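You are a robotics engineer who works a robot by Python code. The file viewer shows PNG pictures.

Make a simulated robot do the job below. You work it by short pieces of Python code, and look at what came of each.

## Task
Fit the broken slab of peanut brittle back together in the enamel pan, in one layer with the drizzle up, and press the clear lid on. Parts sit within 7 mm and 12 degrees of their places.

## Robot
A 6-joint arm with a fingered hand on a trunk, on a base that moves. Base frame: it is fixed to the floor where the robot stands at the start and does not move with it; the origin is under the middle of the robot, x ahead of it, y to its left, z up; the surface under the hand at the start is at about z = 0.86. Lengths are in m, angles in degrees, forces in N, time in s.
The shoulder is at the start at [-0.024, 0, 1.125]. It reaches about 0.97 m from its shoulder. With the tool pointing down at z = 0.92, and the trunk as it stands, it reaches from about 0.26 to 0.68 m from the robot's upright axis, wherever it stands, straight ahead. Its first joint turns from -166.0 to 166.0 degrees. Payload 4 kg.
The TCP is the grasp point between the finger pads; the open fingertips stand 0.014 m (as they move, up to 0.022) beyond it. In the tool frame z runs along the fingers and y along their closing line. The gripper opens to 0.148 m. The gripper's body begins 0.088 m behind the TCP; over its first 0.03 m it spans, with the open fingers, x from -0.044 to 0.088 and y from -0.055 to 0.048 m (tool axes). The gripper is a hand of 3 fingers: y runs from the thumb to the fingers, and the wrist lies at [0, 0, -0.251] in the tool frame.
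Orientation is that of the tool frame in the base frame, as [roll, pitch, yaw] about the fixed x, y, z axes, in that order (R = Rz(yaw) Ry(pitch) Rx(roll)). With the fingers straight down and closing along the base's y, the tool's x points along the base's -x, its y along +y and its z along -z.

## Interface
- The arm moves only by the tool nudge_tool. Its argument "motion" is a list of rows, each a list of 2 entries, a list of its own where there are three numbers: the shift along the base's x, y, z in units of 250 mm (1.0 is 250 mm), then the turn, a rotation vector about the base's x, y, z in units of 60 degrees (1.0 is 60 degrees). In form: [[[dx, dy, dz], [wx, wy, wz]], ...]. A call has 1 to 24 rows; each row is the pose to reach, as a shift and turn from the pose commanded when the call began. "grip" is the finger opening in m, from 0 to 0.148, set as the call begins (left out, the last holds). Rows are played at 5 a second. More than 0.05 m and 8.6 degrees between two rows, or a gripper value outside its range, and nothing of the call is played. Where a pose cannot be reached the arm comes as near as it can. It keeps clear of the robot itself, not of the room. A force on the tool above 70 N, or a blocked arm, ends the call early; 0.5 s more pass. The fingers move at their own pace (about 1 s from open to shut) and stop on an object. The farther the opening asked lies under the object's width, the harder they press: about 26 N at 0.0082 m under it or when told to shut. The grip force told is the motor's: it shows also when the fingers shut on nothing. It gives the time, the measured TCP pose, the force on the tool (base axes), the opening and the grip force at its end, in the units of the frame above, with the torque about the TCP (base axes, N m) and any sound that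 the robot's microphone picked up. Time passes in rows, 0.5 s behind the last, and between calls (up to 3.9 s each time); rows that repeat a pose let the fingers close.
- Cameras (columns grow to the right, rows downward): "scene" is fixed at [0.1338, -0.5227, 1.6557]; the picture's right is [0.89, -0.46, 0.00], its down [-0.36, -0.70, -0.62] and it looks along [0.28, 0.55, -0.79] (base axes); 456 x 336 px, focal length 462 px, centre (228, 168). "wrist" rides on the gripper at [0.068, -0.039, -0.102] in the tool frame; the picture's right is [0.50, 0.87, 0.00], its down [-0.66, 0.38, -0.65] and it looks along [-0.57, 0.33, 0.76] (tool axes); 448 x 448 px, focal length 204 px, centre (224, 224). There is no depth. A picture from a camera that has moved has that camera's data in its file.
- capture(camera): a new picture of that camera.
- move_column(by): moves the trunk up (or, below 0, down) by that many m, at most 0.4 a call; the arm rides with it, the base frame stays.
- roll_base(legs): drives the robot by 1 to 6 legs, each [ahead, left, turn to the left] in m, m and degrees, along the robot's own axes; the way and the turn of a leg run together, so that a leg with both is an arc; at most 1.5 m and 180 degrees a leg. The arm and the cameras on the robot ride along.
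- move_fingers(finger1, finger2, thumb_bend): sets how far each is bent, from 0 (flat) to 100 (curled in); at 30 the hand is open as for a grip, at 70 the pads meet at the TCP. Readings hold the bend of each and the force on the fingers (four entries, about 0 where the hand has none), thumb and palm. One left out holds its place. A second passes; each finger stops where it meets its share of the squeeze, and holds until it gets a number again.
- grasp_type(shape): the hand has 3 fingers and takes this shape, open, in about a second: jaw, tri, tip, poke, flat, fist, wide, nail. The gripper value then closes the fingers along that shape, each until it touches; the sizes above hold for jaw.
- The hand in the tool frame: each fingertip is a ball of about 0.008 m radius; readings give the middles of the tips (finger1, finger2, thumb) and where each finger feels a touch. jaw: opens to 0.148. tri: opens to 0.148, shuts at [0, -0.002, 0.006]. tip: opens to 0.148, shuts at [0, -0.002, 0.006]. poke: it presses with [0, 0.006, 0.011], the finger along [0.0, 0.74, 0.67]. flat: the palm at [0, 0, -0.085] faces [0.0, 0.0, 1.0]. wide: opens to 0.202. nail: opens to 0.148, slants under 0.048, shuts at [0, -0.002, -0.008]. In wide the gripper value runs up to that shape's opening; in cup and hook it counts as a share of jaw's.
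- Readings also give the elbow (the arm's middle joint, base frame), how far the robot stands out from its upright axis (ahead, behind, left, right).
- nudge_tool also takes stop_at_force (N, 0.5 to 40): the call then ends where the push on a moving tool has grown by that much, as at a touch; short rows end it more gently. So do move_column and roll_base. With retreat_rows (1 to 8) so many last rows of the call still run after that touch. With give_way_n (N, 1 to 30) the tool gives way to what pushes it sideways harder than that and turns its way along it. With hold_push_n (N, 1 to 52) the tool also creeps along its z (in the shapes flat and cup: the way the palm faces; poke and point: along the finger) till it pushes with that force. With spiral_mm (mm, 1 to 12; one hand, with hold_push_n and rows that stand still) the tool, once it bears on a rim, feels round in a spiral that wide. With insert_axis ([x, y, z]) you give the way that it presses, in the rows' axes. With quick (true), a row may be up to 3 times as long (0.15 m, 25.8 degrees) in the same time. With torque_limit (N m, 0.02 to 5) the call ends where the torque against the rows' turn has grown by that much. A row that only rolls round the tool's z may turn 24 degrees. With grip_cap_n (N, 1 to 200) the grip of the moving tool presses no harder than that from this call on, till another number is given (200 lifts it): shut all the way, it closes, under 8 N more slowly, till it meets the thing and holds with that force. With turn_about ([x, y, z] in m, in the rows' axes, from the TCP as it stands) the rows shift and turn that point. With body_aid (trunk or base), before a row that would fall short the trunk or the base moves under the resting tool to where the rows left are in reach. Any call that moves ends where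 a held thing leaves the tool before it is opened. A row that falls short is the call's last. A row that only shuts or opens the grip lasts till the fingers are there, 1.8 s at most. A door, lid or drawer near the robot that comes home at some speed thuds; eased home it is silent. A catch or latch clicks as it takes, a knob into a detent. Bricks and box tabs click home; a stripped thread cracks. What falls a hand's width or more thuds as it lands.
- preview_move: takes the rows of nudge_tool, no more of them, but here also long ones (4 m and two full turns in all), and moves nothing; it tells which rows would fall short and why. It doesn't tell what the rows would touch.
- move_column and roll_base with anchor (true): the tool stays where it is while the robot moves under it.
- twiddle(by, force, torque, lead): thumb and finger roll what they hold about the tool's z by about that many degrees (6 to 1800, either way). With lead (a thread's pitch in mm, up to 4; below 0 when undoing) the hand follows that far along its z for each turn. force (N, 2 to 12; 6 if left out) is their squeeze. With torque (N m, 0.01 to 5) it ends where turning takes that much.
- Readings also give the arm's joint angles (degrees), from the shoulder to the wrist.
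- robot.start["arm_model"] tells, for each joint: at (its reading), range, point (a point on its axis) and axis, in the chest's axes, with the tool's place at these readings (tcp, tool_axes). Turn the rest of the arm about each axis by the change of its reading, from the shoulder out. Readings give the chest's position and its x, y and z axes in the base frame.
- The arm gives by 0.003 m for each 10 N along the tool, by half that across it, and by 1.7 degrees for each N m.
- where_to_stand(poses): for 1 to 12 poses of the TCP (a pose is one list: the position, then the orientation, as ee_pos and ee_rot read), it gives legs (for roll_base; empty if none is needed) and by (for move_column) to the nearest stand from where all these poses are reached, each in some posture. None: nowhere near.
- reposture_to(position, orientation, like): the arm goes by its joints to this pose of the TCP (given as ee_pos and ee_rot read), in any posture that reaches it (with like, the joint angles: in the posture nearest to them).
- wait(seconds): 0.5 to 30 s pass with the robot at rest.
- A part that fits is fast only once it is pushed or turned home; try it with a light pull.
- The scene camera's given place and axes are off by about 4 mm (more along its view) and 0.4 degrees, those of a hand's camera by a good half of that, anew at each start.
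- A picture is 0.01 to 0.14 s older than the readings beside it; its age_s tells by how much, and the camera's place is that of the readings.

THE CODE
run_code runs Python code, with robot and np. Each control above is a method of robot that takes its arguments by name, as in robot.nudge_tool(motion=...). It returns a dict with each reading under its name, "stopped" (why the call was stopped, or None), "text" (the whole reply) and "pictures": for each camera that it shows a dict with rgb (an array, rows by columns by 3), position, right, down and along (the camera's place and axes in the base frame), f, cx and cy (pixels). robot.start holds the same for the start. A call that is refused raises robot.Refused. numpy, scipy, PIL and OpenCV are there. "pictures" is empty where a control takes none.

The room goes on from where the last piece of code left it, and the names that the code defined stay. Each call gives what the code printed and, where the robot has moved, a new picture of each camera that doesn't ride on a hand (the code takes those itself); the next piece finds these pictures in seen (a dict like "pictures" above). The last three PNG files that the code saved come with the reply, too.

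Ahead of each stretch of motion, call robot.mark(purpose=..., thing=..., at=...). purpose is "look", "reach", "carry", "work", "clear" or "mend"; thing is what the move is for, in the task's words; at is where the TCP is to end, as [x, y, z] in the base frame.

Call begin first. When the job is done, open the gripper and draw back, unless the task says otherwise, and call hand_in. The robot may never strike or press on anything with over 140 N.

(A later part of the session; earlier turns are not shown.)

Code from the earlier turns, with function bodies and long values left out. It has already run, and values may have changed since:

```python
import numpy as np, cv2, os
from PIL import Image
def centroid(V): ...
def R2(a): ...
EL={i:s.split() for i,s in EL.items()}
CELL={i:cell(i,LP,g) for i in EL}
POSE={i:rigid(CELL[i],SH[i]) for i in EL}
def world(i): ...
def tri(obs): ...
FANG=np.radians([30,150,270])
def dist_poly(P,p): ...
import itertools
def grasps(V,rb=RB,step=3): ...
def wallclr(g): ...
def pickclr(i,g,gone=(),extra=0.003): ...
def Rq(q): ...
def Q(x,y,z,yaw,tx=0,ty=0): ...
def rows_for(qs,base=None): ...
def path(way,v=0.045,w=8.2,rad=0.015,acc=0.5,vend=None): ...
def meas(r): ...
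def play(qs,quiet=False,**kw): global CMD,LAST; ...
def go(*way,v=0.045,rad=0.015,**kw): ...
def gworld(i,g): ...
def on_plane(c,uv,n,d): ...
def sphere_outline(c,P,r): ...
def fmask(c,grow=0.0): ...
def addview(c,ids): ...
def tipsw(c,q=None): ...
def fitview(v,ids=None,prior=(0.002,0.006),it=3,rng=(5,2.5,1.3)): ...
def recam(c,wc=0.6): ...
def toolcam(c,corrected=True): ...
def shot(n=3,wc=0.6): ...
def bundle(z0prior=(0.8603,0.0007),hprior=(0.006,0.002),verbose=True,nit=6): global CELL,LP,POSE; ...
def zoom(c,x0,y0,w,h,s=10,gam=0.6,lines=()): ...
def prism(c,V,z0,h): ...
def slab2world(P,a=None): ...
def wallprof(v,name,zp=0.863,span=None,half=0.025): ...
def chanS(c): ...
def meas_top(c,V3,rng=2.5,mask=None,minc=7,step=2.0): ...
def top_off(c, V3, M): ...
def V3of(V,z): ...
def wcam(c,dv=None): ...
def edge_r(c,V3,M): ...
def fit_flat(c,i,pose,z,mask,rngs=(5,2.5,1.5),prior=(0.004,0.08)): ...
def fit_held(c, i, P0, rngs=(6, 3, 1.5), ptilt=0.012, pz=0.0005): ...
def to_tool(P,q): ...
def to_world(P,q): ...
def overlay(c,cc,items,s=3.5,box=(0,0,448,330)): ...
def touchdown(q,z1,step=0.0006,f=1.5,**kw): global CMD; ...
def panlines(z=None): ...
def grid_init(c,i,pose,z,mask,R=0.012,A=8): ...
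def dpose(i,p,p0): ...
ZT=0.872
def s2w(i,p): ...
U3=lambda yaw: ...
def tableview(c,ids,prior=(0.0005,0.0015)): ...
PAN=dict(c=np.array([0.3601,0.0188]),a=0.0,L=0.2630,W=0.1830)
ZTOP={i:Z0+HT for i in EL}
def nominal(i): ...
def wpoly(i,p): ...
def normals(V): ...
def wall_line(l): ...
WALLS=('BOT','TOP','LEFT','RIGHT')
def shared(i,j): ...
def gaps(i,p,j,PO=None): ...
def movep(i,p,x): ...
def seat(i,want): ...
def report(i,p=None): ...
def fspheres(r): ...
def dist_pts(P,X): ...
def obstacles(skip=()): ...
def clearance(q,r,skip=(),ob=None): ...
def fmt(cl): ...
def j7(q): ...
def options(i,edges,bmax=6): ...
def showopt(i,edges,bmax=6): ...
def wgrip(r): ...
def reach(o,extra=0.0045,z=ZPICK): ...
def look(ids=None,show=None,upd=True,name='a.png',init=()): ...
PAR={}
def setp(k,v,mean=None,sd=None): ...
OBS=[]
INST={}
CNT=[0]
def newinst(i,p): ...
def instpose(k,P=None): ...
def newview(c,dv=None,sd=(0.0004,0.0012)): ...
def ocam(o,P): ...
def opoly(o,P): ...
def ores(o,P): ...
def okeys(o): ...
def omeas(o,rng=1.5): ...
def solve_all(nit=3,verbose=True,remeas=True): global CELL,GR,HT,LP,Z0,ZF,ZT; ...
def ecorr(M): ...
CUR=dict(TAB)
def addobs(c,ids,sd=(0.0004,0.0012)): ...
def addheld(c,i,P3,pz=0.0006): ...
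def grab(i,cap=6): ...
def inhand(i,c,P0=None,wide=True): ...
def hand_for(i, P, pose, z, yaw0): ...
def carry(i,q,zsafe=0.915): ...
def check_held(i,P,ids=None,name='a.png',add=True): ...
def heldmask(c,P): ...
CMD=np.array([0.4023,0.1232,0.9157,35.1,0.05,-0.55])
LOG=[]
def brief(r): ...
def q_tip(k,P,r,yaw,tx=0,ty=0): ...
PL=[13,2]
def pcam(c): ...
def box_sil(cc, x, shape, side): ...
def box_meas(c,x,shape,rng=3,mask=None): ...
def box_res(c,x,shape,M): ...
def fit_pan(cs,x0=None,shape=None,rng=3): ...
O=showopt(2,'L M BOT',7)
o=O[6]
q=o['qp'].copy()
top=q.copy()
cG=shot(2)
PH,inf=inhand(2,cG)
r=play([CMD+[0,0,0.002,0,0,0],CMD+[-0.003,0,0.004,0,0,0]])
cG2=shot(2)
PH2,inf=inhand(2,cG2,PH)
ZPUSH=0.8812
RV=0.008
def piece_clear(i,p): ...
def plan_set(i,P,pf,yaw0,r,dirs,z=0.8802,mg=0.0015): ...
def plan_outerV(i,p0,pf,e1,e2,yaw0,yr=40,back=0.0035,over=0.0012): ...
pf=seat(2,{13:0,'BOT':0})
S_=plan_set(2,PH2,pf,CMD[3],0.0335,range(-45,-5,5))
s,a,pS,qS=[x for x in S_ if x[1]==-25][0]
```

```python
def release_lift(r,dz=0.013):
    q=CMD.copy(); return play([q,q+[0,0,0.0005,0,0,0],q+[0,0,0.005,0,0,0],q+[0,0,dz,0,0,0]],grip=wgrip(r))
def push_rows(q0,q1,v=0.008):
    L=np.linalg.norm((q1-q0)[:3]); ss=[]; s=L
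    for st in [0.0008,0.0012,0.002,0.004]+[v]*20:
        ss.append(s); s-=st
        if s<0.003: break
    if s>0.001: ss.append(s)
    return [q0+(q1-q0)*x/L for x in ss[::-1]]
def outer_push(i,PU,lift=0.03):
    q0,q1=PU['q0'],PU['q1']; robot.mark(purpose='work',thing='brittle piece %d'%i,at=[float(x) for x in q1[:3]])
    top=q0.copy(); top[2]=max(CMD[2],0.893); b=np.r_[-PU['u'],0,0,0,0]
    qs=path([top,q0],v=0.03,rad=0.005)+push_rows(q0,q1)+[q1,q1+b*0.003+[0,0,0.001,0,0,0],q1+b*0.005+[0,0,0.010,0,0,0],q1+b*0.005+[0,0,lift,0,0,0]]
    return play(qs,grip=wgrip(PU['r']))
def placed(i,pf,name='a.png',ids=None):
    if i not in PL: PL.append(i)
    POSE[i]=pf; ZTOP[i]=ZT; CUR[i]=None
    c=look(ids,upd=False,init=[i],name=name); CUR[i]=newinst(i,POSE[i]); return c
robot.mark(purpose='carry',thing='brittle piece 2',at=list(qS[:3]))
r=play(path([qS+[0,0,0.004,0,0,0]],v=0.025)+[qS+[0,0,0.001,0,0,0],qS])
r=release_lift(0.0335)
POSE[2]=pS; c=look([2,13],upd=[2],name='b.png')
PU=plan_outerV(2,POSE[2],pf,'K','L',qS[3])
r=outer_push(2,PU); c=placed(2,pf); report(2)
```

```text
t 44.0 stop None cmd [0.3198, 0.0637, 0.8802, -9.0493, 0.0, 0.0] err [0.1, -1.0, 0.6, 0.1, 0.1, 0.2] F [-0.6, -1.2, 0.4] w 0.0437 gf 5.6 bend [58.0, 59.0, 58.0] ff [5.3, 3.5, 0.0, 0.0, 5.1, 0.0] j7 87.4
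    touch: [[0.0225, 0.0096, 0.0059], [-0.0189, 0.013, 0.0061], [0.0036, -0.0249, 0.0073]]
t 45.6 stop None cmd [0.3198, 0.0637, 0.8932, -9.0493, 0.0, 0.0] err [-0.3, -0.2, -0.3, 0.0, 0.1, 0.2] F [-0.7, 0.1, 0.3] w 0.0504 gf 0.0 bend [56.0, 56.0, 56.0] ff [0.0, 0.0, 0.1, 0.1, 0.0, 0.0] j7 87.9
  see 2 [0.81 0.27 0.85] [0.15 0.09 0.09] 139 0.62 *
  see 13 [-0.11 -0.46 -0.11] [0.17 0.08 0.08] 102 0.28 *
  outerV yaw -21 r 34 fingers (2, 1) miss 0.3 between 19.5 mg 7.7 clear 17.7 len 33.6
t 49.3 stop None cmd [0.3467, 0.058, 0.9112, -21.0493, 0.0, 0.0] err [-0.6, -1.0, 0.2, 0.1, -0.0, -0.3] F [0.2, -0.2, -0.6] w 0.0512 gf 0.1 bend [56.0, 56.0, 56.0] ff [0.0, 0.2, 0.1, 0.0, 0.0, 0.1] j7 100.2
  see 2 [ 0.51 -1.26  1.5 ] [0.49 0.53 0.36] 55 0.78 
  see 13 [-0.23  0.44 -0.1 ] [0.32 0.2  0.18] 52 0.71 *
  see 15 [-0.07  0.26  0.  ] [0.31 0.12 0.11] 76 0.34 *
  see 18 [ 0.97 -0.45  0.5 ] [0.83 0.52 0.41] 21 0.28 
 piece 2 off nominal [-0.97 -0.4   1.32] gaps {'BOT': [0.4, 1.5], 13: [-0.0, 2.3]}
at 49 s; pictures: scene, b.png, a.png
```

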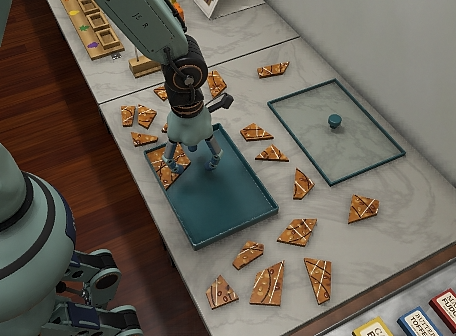

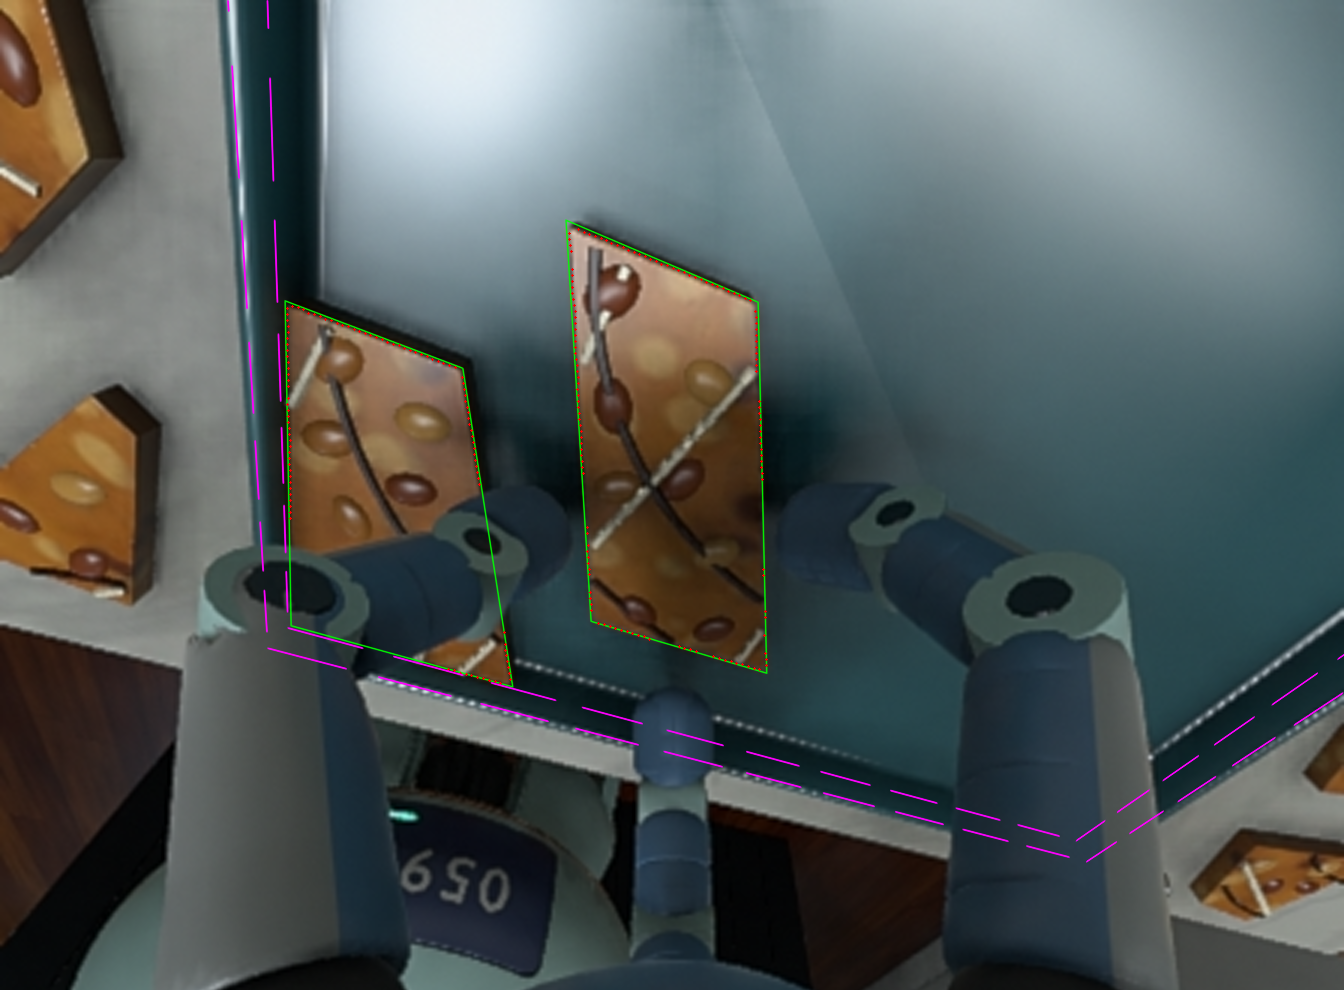

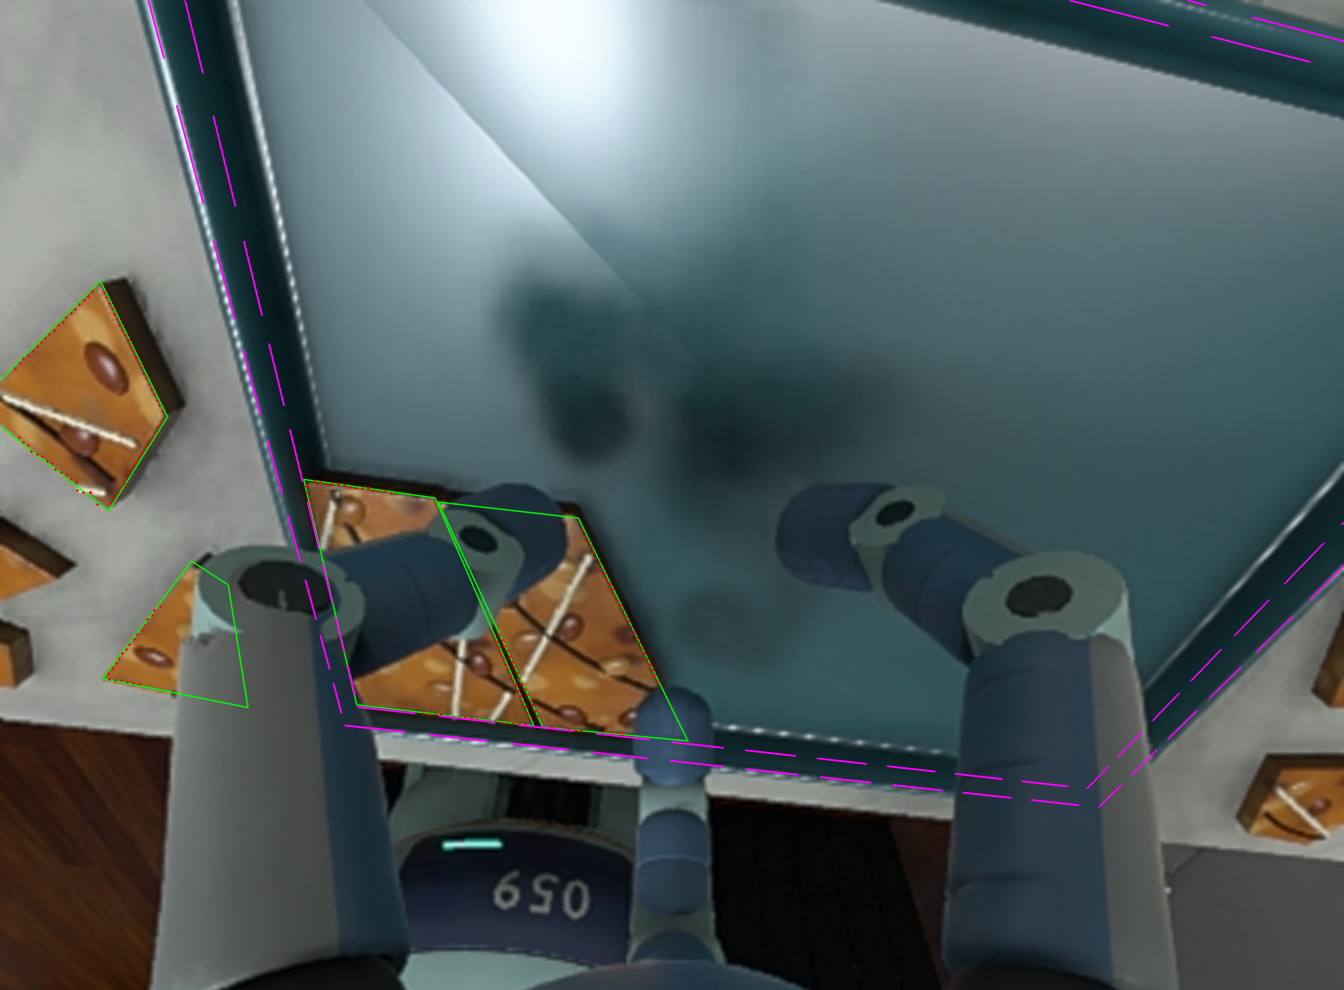

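```python
print(np.mean(LOG,0).round(5)); addobs(c,[2,13,15]); solve_all(3); report(2); report(13)
ZPICK=0.8756
O=showopt(1,'D N BOT',1); o=O[0]
r=reach(o,z=ZPICK); print(r['fingertips'])
cP=look([j for j in EL if j not in PL],upd=[1]); addobs(cP,[1,12,0,3,14])
r=grab(1); cG=shot(2); PH,inf=inhand(1,cG)
Image.fromarray(overlay(cG,toolcam(cG),[(PH,(0,255,255),inf['M'])],4,(100,80,350,280))).save('b.png')
```

```text
[-2.2000e-04 -3.5000e-04  1.0000e-04  2.2727e-01  1.6438e-01  9.9010e-02]
slab 262.5 181.0 g 0.44+-0.12 z0 0.8602 h 6.56 zf 0.8649 bt [-0.39 -0.03] dM [-0.1  1.2 -2.6 -3.8 -0.4 -3. ] med 0.40 maxshape 0.07
 piece 2 off nominal [3.02 1.37 1.77] gaps {'BOT': [4.3, 5.8], 13: [-0.8, 2.3]}
 piece 13 off nominal [-0.47  0.37 -0.32] gaps {'LEFT': [0.7, 0.2], 'BOT': [1.2, 0.9], 2: [2.4, -0.7]}
0 ['N', 'D', 'BOT'] b30 r29.9 mg26 com4 yaw 57->72 pick [(65.8, 12), (59.3, 12), (8.6, 12)] place [(32.3, 2), (21.8, 'BOT'), (-4.4, 'BOT')]
1 ['BOT', 'N', 'D'] b30 r29.9 mg26 com4 yaw 177->192 pick [(6.0, 12), (65.8, 12), (59.3, 12)] place [(-4.4, 'BOT'), (32.3, 2), (21.8, 'BOT')]
t 52.3 stop None cmd [0.516, 0.2872, 0.8756, 57.4639, 0.0, 0.0] err [-0.1, -0.7, -0.1, 0.2, 0.1, 0.0] F [-0.4, 0.3, 1.6] w 0.0524 gf 0.0 bend [56.0, 56.0, 56.0] ff [0.5, 0.4, 0.1, 0.1, 0.0, 0.0] j7 52.6
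    touch: [[0.0275, 0.0193, 0.0159], [-0.0279, 0.0206, 0.0158], -]
[[0.0302, 0.0166, 0.0055], [-0.0303, 0.0171, 0.0062], [-0.0005, -0.0337, 0.0057]]
  see 0 [0.13 0.21 0.02] [0.65 0.25 0.25] 37 0.34 *
  see 1 [0.06 0.44 0.08] [0.14 0.08 0.08] 121 0.42 *
  see 12 [ 0.09  0.47 -0.02] [0.66 0.21 0.17] 42 0.33 *
  see 14 [-0.25  0.6  -0.13] [0.28 0.08 0.09] 70 0.3 *
t 53.4 stop None cmd [0.516, 0.2872, 0.8756, 57.4639, 0.0, 0.0] err [0.8, -0.4, 0.5, 0.2, 0.1, 0.0] F [-0.2, -0.2, 0.3] w 0.0452 gf 5.5 bend [59.0, 59.0, 58.0] ff [4.7, 4.3, 0.1, 0.0, 5.0, 0.1] j7 52.6
    touch: [[0.0222, 0.0101, 0.0055], [-0.0221, 0.0104, 0.0055], [0.0016, -0.0227, 0.0051]]
[[0.0247, 0.0148, 0.0059], [-0.0253, 0.0153, 0.0052], [0.0, -0.03, 0.0049]]
  in hand 1 [ 1.25 -0.13 -1.58 -0.29  0.14  1.33] 113 0.42 z [7.3 7.4 7.1 7.2]
at 53 s; pictures: scene, a.png, b.png
```

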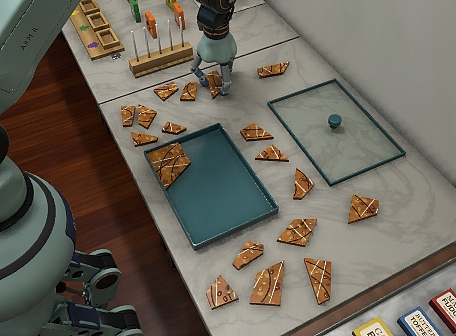

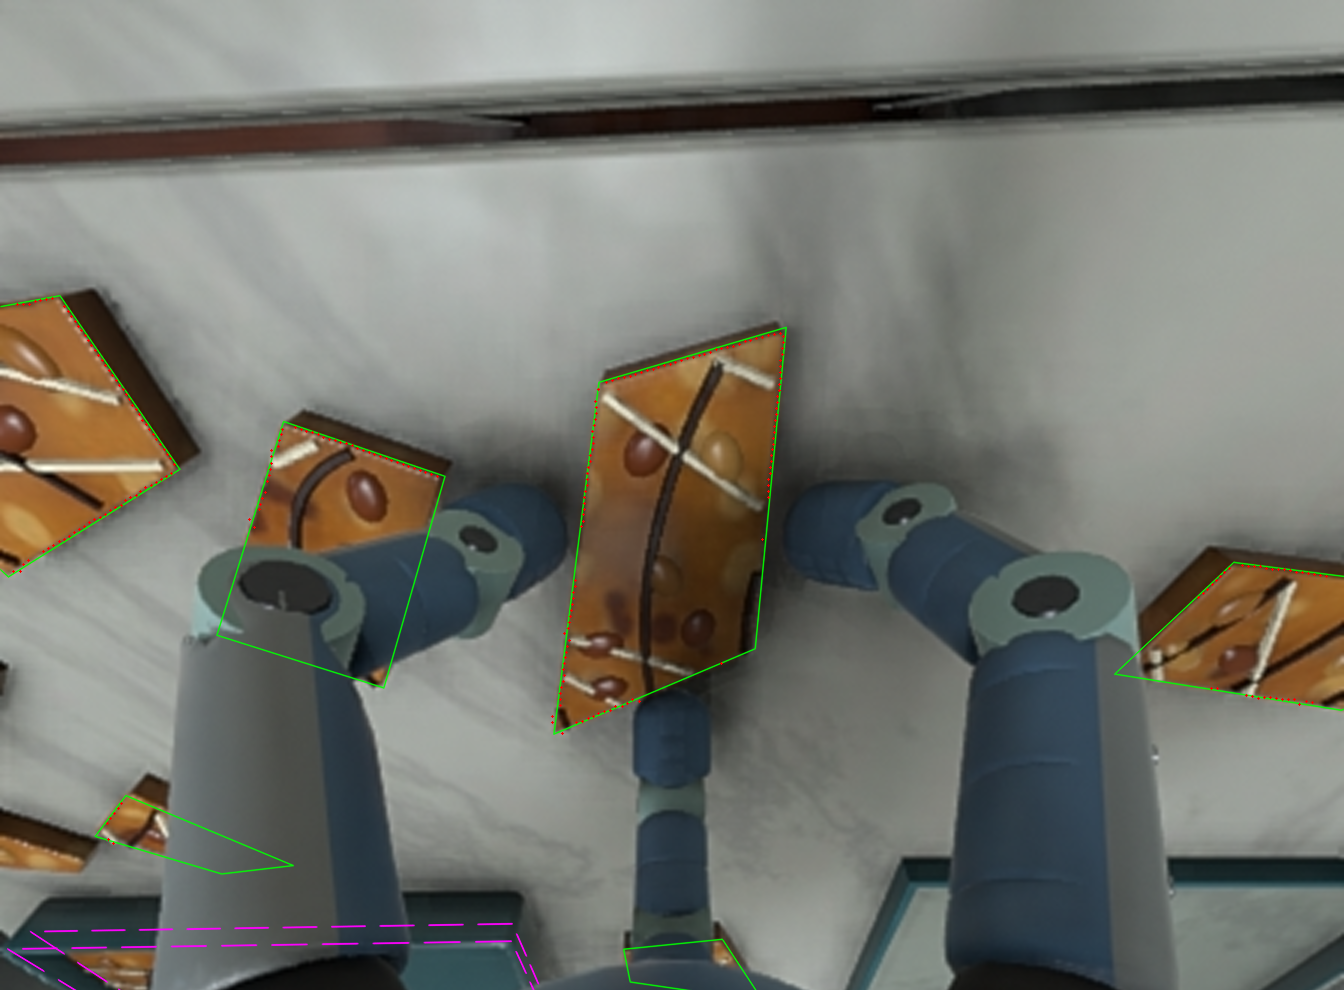

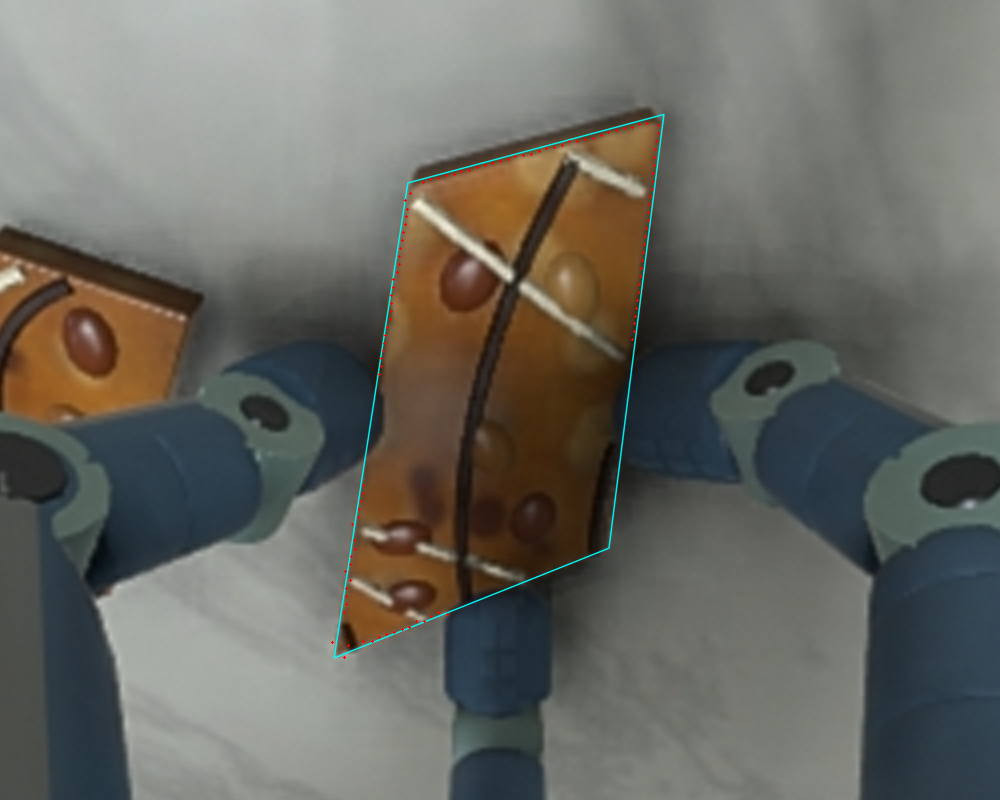

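```python
CMD[4]+=0.2; CMD[5]+=0.07; CMD[1]-=0.0003; CMD[3]+=0.1; LOG.clear()
POSE[2]=movep(2,nominal(2),[-0.001,-0.0004,np.radians(1.3)]); k=CUR[2]; ce=INST[k]; setp(k,[POSE[2][0],*(R2(POSE[2][0])@ce+POSE[2][1])],sd=[0.02,0.001,0.001])
def plan_innerV(i,p0,pf,qs,r,fe,kup,over=0.0012,rv=0.0072,mg=0.0015,tilt0=0):
    # fe: edge label at each finger; kup: the finger that is raised
    V=wpoly(i,p0); N=normals(V); com=centroid(V); d=centroid(wpoly(i,pf))-com; u=d/np.linalg.norm(d); ks=[k for k in range(3) if k!=kup]; es=[EL[i].index(fe[k]) for k in ks]
    U=U3(qs[3]); tips=qs[:2]+r*U; mid=tips[ks].mean(0); dl=np.linalg.solve(N[es],[rv-N[e]@(tips[k]-V[e]) for e,k in zip(es,ks)])
    s=[np.cross(np.r_[tips[k]-rv*N[e]-com,0],np.r_[u,0])[2] for k,e in zip(ks,es)]
    mt=np.array([np.mean([r*np.cos(FANG[k]) for k in ks]),np.mean([r*np.sin(FANG[k]) for k in ks]),0.006]); ax=np.array([U[kup][1],-U[kup][0]]); ob=obstacles([i])+[('self',wpoly(i,pf),ZT)]
    def qq(m,t,z=ZPUSH-0.0058):
        q=Q(0,0,0,qs[3],*(ax*t)); q[:3]=np.r_[m,z]-Rq(q).apply(mt); return q
    m1=mid+dl+d+u*over
    for t in np.arange(max(tilt0,4),36,1.0):
        cl=clearance(qq(m1,t),r,ob=ob)
        if cl[kup][0]>mg: break
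    print('  innerV tilt %.0f between %.1f recontact %.1f len %.1f'%(t,min(max(s),-min(s))*1e3,np.linalg.norm(dl)*1e3,np.linalg.norm(d)*1e3),fmt(clearance(qq(m1,t),r,ob=ob[:-1])))
    n=int(np.ceil(t/7.5)); z0=qs[2]-0.006; z1=ZPUSH-0.0058
    rows=[qs.copy()]+[qq(mid,t*k/n,z0+(z1-z0)*k/n) for k in range(1,n+1)]
    rows+=push_rows(qq(mid,t),qq(mid+dl,t))[-1:]+push_rows(qq(mid+dl,t),qq(m1,t))+[qq(m1,t)]
    rows+=[qq(m1-u*0.003,t,z1+0.001),qq(m1-u*0.005,t,z1+0.010),qq(m1-u*0.005,t*0.7,z1+0.022),qq(m1-u*0.005,t*0.4,z1+0.030)]
    return dict(rows=rows,r=r,at=qq(m1,t))
pf=seat(1,{2:0,'BOT':0}); report(1,pf)
S_=plan_set(1,PH,pf,o['qs'][3],0.0335,range(-60,5,5),z=0.8795); print([(round(s*1e3),a) for s,a,_,_ in S_])
s,a,pS,qS=[x for x in S_ if x[1]==-25][0]
PU=plan_innerV(1,pS,pf,qS,0.0335,o['fe'],2); print(len(PU['rows']))
print(robot.preview_move(motion=rows_for([qS]+PU['rows'][1:]))['text'].split('\n')[0])
qh=qS.copy(); qh[2]=0.8825
r=carry(1,qh)
if not r['stopped']: c,PH,p=check_held(1,PH)
```

```text
piece 1 off nominal [-1.57 -0.68  0.11] gaps {'BOT': [-0.1, 0.1], 2: [0.3, -0.3]}
[(25, -10), (25, -5), (25, 0), (26, -15), (27, -20), (28, -25), (29, -30), (30, -35), (33, -40), (35, -45), (39, -50), (43, -55), (50, -60)]
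  innerV tilt 14 between 20.4 recontact 2.3 len 28.0 [(29.0, 2), (17.9, 'BOT'), (1.7, 'BOT')]
16
every row is in reach
t 56.6 stop None cmd [0.3159, -0.0164, 0.8825, 73.2979, 0.0, 0.0] err [-0.7, -1.4, -0.1, 0.1, -0.4, 0.1] F [-0.6, -0.6, -0.2] w 0.0444 gf 6.1 bend [59.0, 59.0, 57.0] ff [4.9, 3.8, 0.0, 0.0, 6.1, 0.1] j7 -9.8
    touch: [[0.0234, 0.0083, 0.0059], [-0.0223, 0.0089, 0.0059], [0.0022, -0.025, 0.0054]]
  in hand 1 [ 0.46 -1.02 -0.09  0.07  1.44 -0.14] 110 0.26 z [6.6 8.9 7.4 5.9]
  see 2 [ 0.89 -0.13  0.71] [0.08 0.06 0.05] 112 0.28
 piece 1 off nominal [ 23.02 -12.31   0.3 ] gaps {'BOT': [24.4, 24.9], 2: [22.2, 21.6]}
at 57 s; pictures: scene, a.png
```

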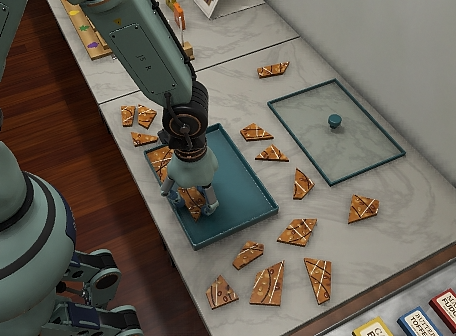

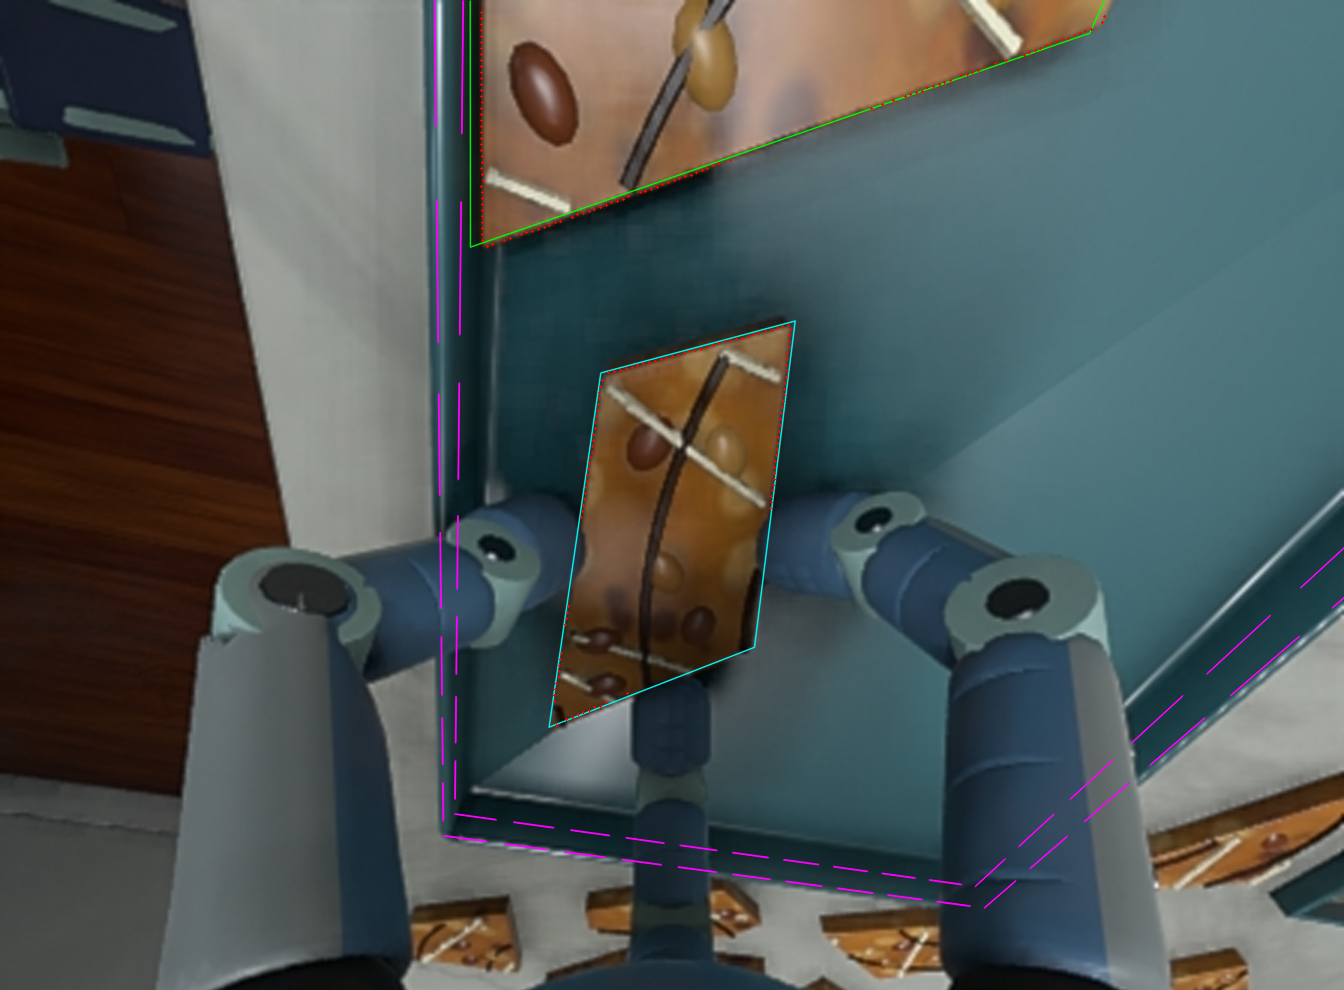

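```python
def plan_innerV(i,p0,pf,qs,r,fe,kup,over=0.0012,rv=0.0072,mg=0.0015,tilt0=0):
    V=wpoly(i,p0); N=normals(V); com=centroid(V); d=centroid(wpoly(i,pf))-com; u=d/np.linalg.norm(d); ks=[k for k in range(3) if k!=kup]; es=[EL[i].index(fe[k]) for k in ks]
    U=U3(qs[3]); tips=qs[:2]+r*U; mid=tips[ks].mean(0); dl=np.linalg.solve(N[es],[rv-N[e]@(tips[k]-V[e]) for e,k in zip(es,ks)])
    s=[np.cross(np.r_[tips[k]-rv*N[e]-com,0],np.r_[u,0])[2] for k,e in zip(ks,es)]
    mt=np.array([np.mean([r*np.cos(FANG[k]) for k in ks]),np.mean([r*np.sin(FANG[k]) for k in ks]),0.006]); ax=np.array([U[kup][1],-U[kup][0]]); ob=obstacles([i])+[('self',wpoly(i,pf),ZT)]
    def qq(m,t,z=ZPUSH-0.0058):
        q=Q(0,0,0,qs[3],*(ax*t)); q[:3]=np.r_[m,z]-Rq(q).apply(mt); return q
    m1=mid+dl+d+u*over
    def clr(t,ob): 
        C=[clearance(qq(mid+(m1-mid)*s_,t),r,ob=ob) for s_ in np.linspace(0,1,12)]; return [min((c_[k] for c_ in C),key=lambda x:x[0]) for k in range(3)]
    for t in np.arange(max(tilt0,4),36,1.0):
        if clr(t,ob)[kup][0]>mg: break
    print('  innerV tilt %.0f between %.1f recontact %.1f len %.1f'%(t,min(max(s),-min(s))*1e3,np.linalg.norm(dl)*1e3,np.linalg.norm(d)*1e3),fmt(clr(t,ob[:-1])))
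    n=int(np.ceil(t/7.5)); z0=qs[2]-0.006; z1=ZPUSH-0.0058
    rows=[qs.copy()]+[qq(mid,t*k/n,z0+(z1-z0)*k/n) for k in range(1,n+1)]
    rows+=[qq(mid+dl,t)]+push_rows(qq(mid+dl,t),qq(m1,t))+[qq(m1,t)]
    rows+=[qq(m1-u*0.003,t,z1+0.001),qq(m1-u*0.005,t,z1+0.010),qq(m1-u*0.005,t*0.7,z1+0.022),qq(m1-u*0.005,t*0.4,z1+0.030)]
    return dict(rows=rows,r=r,at=qq(m1,t))
def inner_push(i,PU):
    robot.mark(purpose='work',thing='brittle piece %d'%i,at=[float(x) for x in PU['at'][:3]]); return play(PU['rows'],grip=wgrip(PU['r']))
CMD[4]-=0.1
addobs(c,[2]); solve_all(3); report(2)
p2=POSE[2]; POSE[2]=seat(2,{13:0,'BOT':0}); pf=seat(1,{2:0,'BOT':0}); POSE[2]=p2; report(1,pf)
qS=CMD.copy(); qS[2]=0.8805; qS[4]=0
PU=plan_innerV(1,p,pf,qS,0.0335,o['fe'],2,over=0.0015)
r=play([qS]); r=inner_push(1,PU); c=placed(1,pf); report(1)
```

```text
slab 262.8 181.2 g 0.45+-0.11 z0 0.8602 h 6.58 zf 0.8650 bt [-0.39 -0.05] dM [-0.1  1.3 -2.7 -3.8 -0.1 -3.3] med 0.39 maxshape 0.15
 piece 2 off nominal [ 0.1  -0.32  1.96] gaps {'BOT': [1.2, 2.9], 13: [-0.4, 2.8]}
 piece 1 off nominal [-1.42  1.87 -0.01] gaps {'BOT': [0.0, -0.0], 2: [-2.4, -3.5]}
  innerV tilt 18 between 21.9 recontact 2.9 len 28.5 [(25.9, 2), (17.8, 'BOT'), (1.6, 'BOT')]
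t 57.1 stop None cmd [0.3159, -0.0164, 0.8805, 73.2979, 0.0, 0.0] err [-0.1, 0.4, -0.2, 0.0, -0.3, -0.0] F [0.5, 0.7, -0.3] w 0.0444 gf 5.9 bend [59.0, 59.0, 57.0] ff [4.9, 3.9, 0.0, 0.0, 6.1, 0.0] j7 -9.6
    touch: [[0.0227, 0.0091, 0.0056], [-0.0218, 0.0091, 0.006], [0.0022, -0.0248, 0.0052]]
t 61.3 stop None cmd [0.2924, -0.0033, 0.9135, 73.2979, 2.0692, 6.8962] err [-1.9, -0.9, 0.1, -0.0, -0.1, 0.0] F [1.1, 0.2, -0.3] w 0.0511 gf 0.1 bend [56.0, 56.0, 56.0] ff [0.0, 0.1, 0.0, 0.0, 0.0, 0.0] j7 -6.5
  see 1 [ 1.46 -0.33 -0.22] [0.14 0.08 0.1 ] 122 0.34 *
  see 2 [-0.04  0.76 -1.47] [0.14 0.07 0.08] 136 0.51 *
  see 10 [ 1.61 -0.23 -0.18] [2.85 0.67 0.86] 20 0.71 
 piece 1 off nominal [ 0.04  1.54 -0.23] gaps {'BOT': [1.6, 1.2], 2: [-1.3, -2.5]}
at 61 s; pictures: scene, a.png
```

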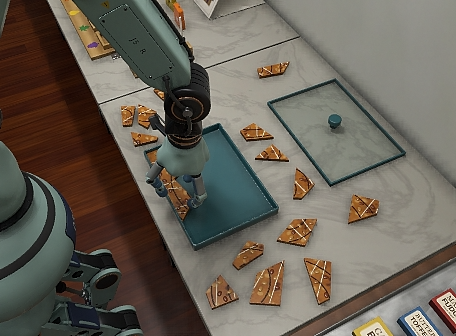

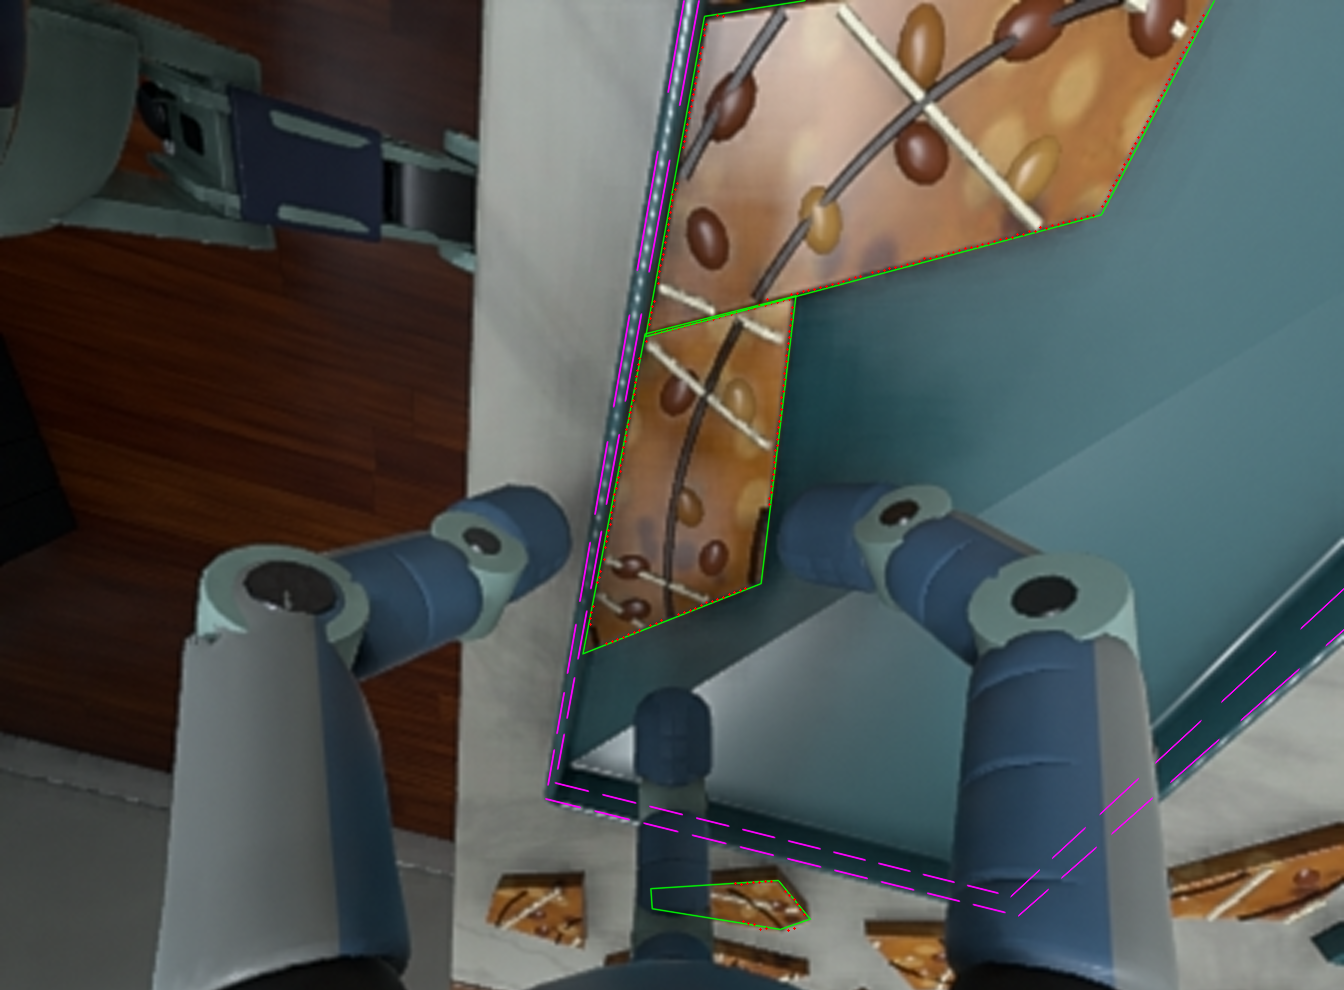

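```python
def newinst(i,p,sd=(0.03,0.0015)):
    CNT[0]+=1; k='I%d_%d'%(i,CNT[0]); ce=centroid(CELL[i]); setp(k,[p[0],*(R2(p[0])@ce+p[1])],sd=[sd[0],sd[1],sd[1]]); INST[k]=ce; return k
def visible(c,ids,maxd=0.26):
    cc=wcam(c); out=[]; mask=fmask(c,-0.0005)
    for i in ids:
        ce=np.r_[centroid(world(i)),ZTOP[i]]
        if np.linalg.norm(ce-cc['pos'])>maxd: continue
        M=meas_top(cc,V3of(world(i),ZTOP[i]),2.5,mask)
        if len(M) and (M[:,1]>-1).sum()>=15: out.append(i)
    return out
def absorb(c,new=(),mask=None,rep=True,force=(),sd=(0.0005,0.0015)):
    cc=wcam(c); m=fmask(c,-0.0005) if mask is None else mask; ids=[j for j in visible(c,EL) if CUR.get(j) or j in new]
    for j in list(dict.fromkeys(ids+list(force))):
        if j in PL:
            p,f=fit_flat(cc,j,POSE[j],ZT,m,rngs=(3,2,1.5),prior=(0.002,0.04)); d=dpose(j,p,POSE[j])
            if j in new or j in force or (f['n']>30 and (np.hypot(*d[:2])>1.1 or abs(d[2])>max(0.7,3*f['sd'][0]))):
                POSE[j]=p; CUR[j]=newinst(j,p)
                if j not in new: print('  moved',j,d)
    newview(c,sd=sd)
    for j in ids: OBS.append(dict(c=c,cam='wrist',i=j,inst=CUR[j],zk='zf' if j in PL else 'z0',type='top',mask=m,rng=2.5))
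    solve_all(3); print('  view',(PAR[c['key']]*1e3).round(1))
    if rep:
        for j in ids:
            if j in PL: report(j)
absorb(c,new=[1])
O=showopt(14,'A B RIGHT',4)
```

```text
moved 2 [-0.04  0.76 -1.47]
slab 262.6 181.1 g 0.44+-0.10 z0 0.8603 h 6.57 zf 0.8651 bt [-0.39 -0.05] dM [-0.1  1.3 -2.8 -3.6 -0.  -3.5] med 0.40 maxshape 0.25
  view [-0.  -0.   0.4  0.8 -0.4  0. ]
 piece 1 off nominal [ 0.    1.53 -0.15] gaps {'BOT': [1.6, 1.3], 2: [0.1, -0.1]}
 piece 2 off nominal [0.15 0.73 0.19] gaps {'BOT': [1.6, 1.8], 1: [-0.1, 0.1], 13: [0.2, 0.8]}
0 ['B', 'A', 'RIGHT'] b24 r27.2 mg21 com8 yaw -18->156 pick [(1.0, 12), (22.5, 16), (44.9, 12)] place [(7.5, 'BOT'), (17.1, 'RIGHT'), (-6.1, 'RIGHT')]
1 ['B', 'A', 'RIGHT'] b22 r27.2 mg20 com8 yaw -15->159 pick [(0.6, 12), (21.6, 16), (46.1, 12)] place [(6.2, 'BOT'), (19.2, 'RIGHT'), (-6.0, 'RIGHT')]
2 ['B', 'A', 'RIGHT'] b25 r27.3 mg19 com8 yaw -12->162 pick [(0.1, 12), (20.8, 16), (47.2, 12)] place [(5.1, 'BOT'), (21.3, 'RIGHT'), (-6.0, 'RIGHT')]
at 61 s; pictures: none, as the robot has not moved
```

```python
PAN.update(c=np.array([0.3601,0.0190]),a=-0.001,L=0.2630,W=0.1822)
def pick(o,extra=0.0045):
    i=o['i']; r=reach(o,extra=extra,z=ZPICK)
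    if r['stopped']: return None
    cP=look([j for j in EL if j not in PL],upd=False); addobs(cP,visible(cP,[j for j in EL if j not in PL]))
    t=r.get('touch')
    if max(r['finger forces'])>2.0: print('finger presses on something'); return None
    r=grab(i); cG=shot(2); P,inf=inhand(i,cG)
    Image.fromarray(overlay(cG,toolcam(cG),[(P,(0,255,255),inf['M'])],4,(100,80,350,280))).save('b.png'); return P
o=O[1]; PH=pick(o,extra=0.0038)
```

```text
t 64.6 stop None cmd [0.3885, 0.3245, 0.8756, -14.9209, 0.0, 0.0] err [-0.2, -1.0, -0.2, 0.0, 0.1, 0.1] F [-0.6, 0.7, 1.6] w 0.0451 gf 0.0 bend [58.0, 58.0, 58.0] ff [0.5, 0.0, 0.0, 0.0, 0.8, 0.1] j7 137.9
    touch: [[0.0296, 0.0175, 0.0117], -, [0.0014, -0.0312, 0.014]]
  see 12 [-0.04 -0.13  0.07] [0.15 0.06 0.06] 123 0.33 *
  see 14 [-0.07 -2.24 -0.83] [0.4  0.1  0.15] 61 0.54 *
  see 16 [-0.35 -0.28 -0.66] [0.84 0.26 0.29] 52 0.52 
  see 17 [-0.33 -0.19  0.08] [1.18 0.45 0.49] 22 0.35 
  see 18 [ 0.65 -0.18  0.38] [2.33 0.94 0.84] 24 0.48 
t 65.3 stop None cmd [0.3885, 0.3245, 0.8756, -14.9209, 0.0, 0.0] err [-0.1, -1.1, -0.3, 0.3, -0.0, 0.0] F [-0.3, -0.1, 0.1] w 0.0399 gf 6.2 bend [59.0, 60.0, 60.0] ff [3.6, 3.5, 0.0, 0.1, 3.8, 0.1] j7 137.9
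    touch: [[0.0193, 0.0084, 0.0062], [-0.0186, 0.0117, 0.0051], [0.0031, -0.0209, 0.0065]]
[[0.0234, 0.0145, 0.0071], [-0.0232, 0.0142, 0.0043], [0.0006, -0.0273, 0.0061]]
  in hand 14 [ 0.36  4.21  0.65 -2.54  0.2  -0.02] 67 0.56 z [ 9.8  7.9  9.3 10.6]
at 65 s; pictures: scene, a.png, b.png
```

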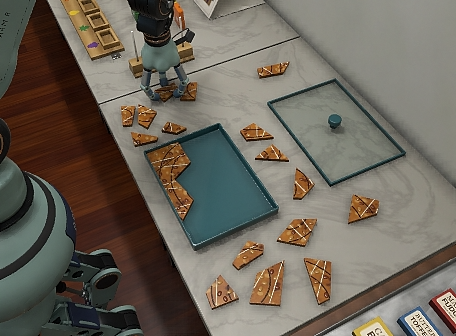

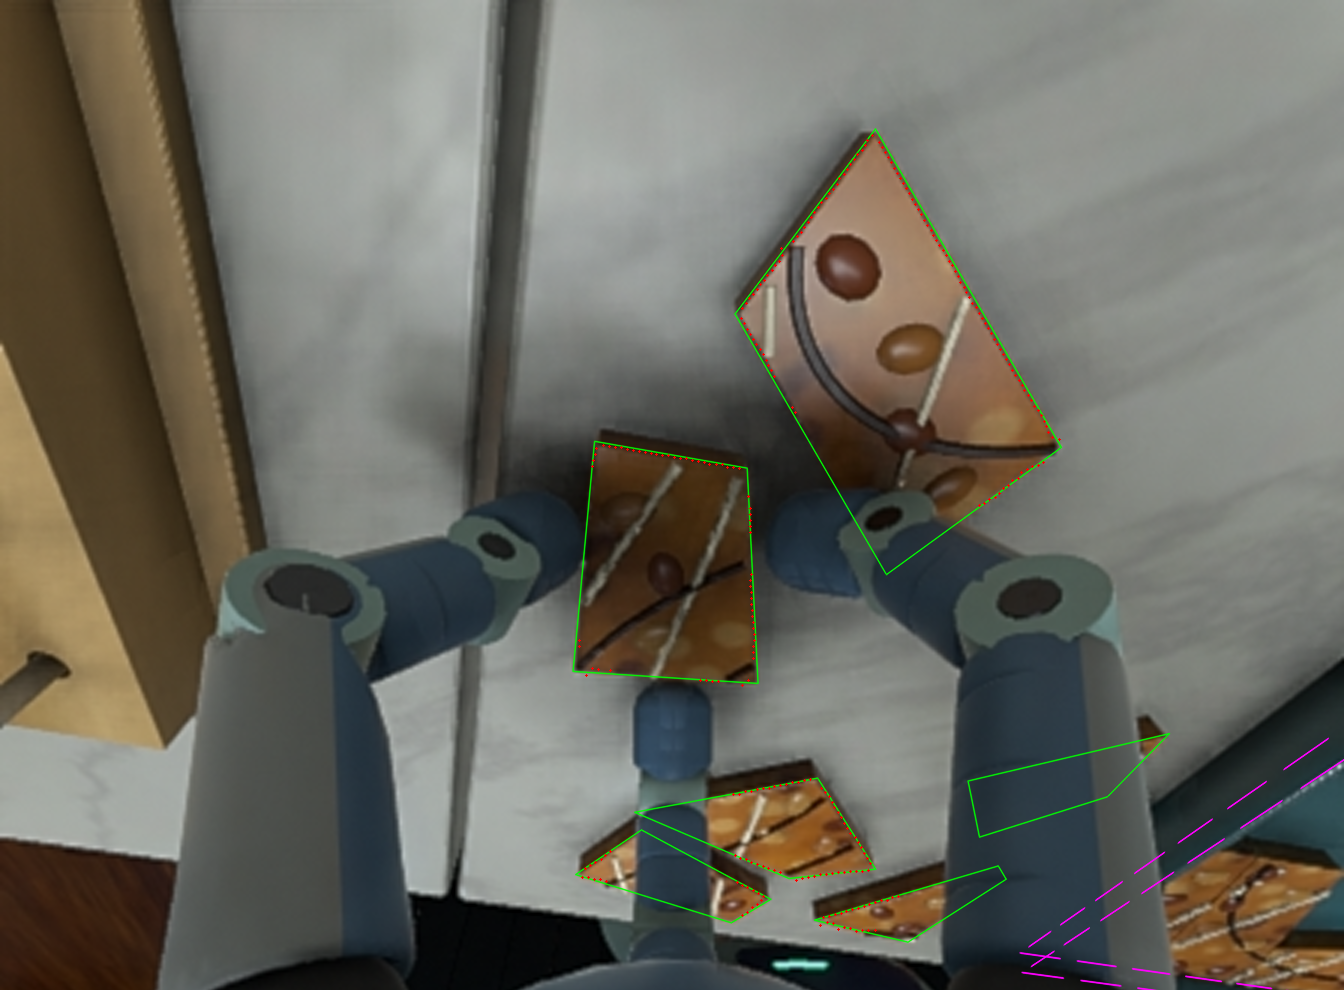

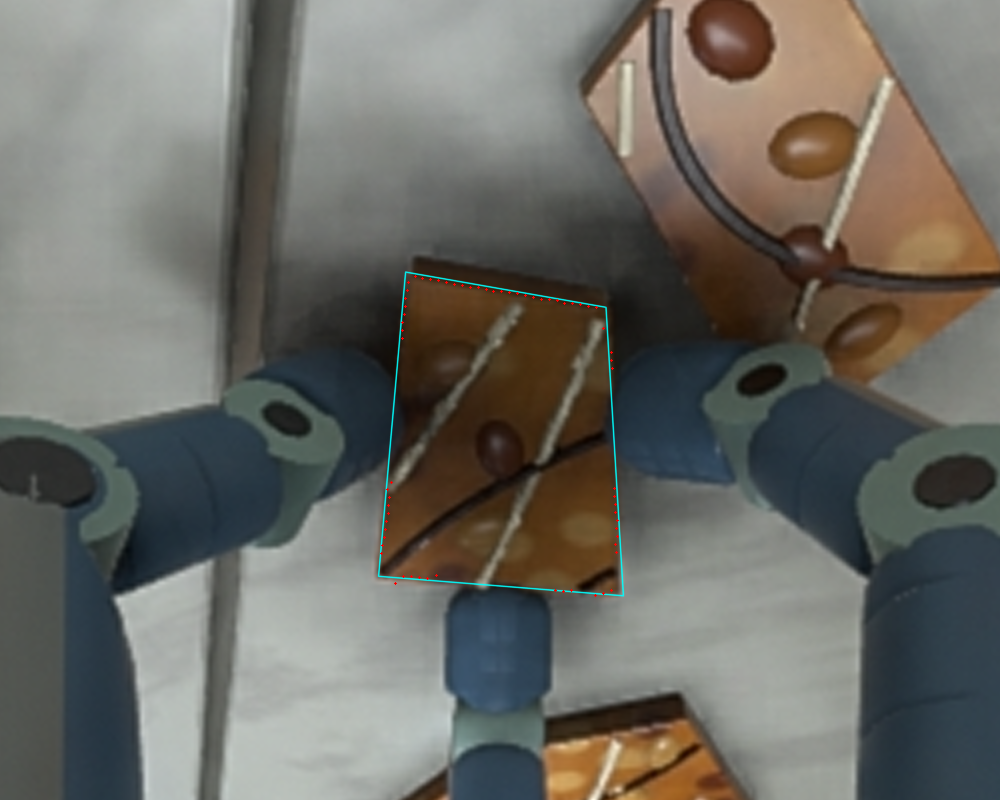

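```python
for ob_ in OBS:
    if ob_['i']==14 and ob_['c'] is OBS[-1]['c']: ob_['inst']=newinst(14,movep(14,POSE[14],[0,-0.0022,-0.014]))
robot.mark(purpose='carry',thing='brittle piece 14',at=[0.32,-0.06,0.8805])
r=play([CMD+[0,0,0.002,0,0,0],CMD+[0,0,0.006,0,0,0]]); print(r['fingertips'])
cG2=shot(2); PH2,inf=inhand(14,cG2,PH)
Image.fromarray(overlay(cG2,toolcam(cG2),[(PH2,(0,255,255),inf['M'])],4,(100,80,350,280))).save('b.png')
```

```text
t 66.0 stop None cmd [0.3885, 0.3245, 0.8816, -14.9209, 0.0, 0.0] err [0.3, -1.0, -0.2, 0.3, -0.0, 0.0] F [0.0, 0.1, -1.2] w 0.0398 gf 6.3 bend [59.0, 60.0, 60.0] ff [4.9, 4.6, 0.1, 0.0, 5.1, 0.0] j7 137.8
    touch: [[0.0199, 0.0085, 0.0043], [-0.018, 0.0106, 0.0044], [0.0022, -0.0207, 0.0062]]
[[0.0231, 0.0144, 0.0055], [-0.0232, 0.0142, 0.0043], [-0.0003, -0.0252, 0.0056]]
  in hand 14 [ 0.15  0.15 -0.08 -0.24  0.13 -0.37] 52 0.58 z [ 9.9  7.7  9.2 10.6]
at 66 s; pictures: scene, b.png
```

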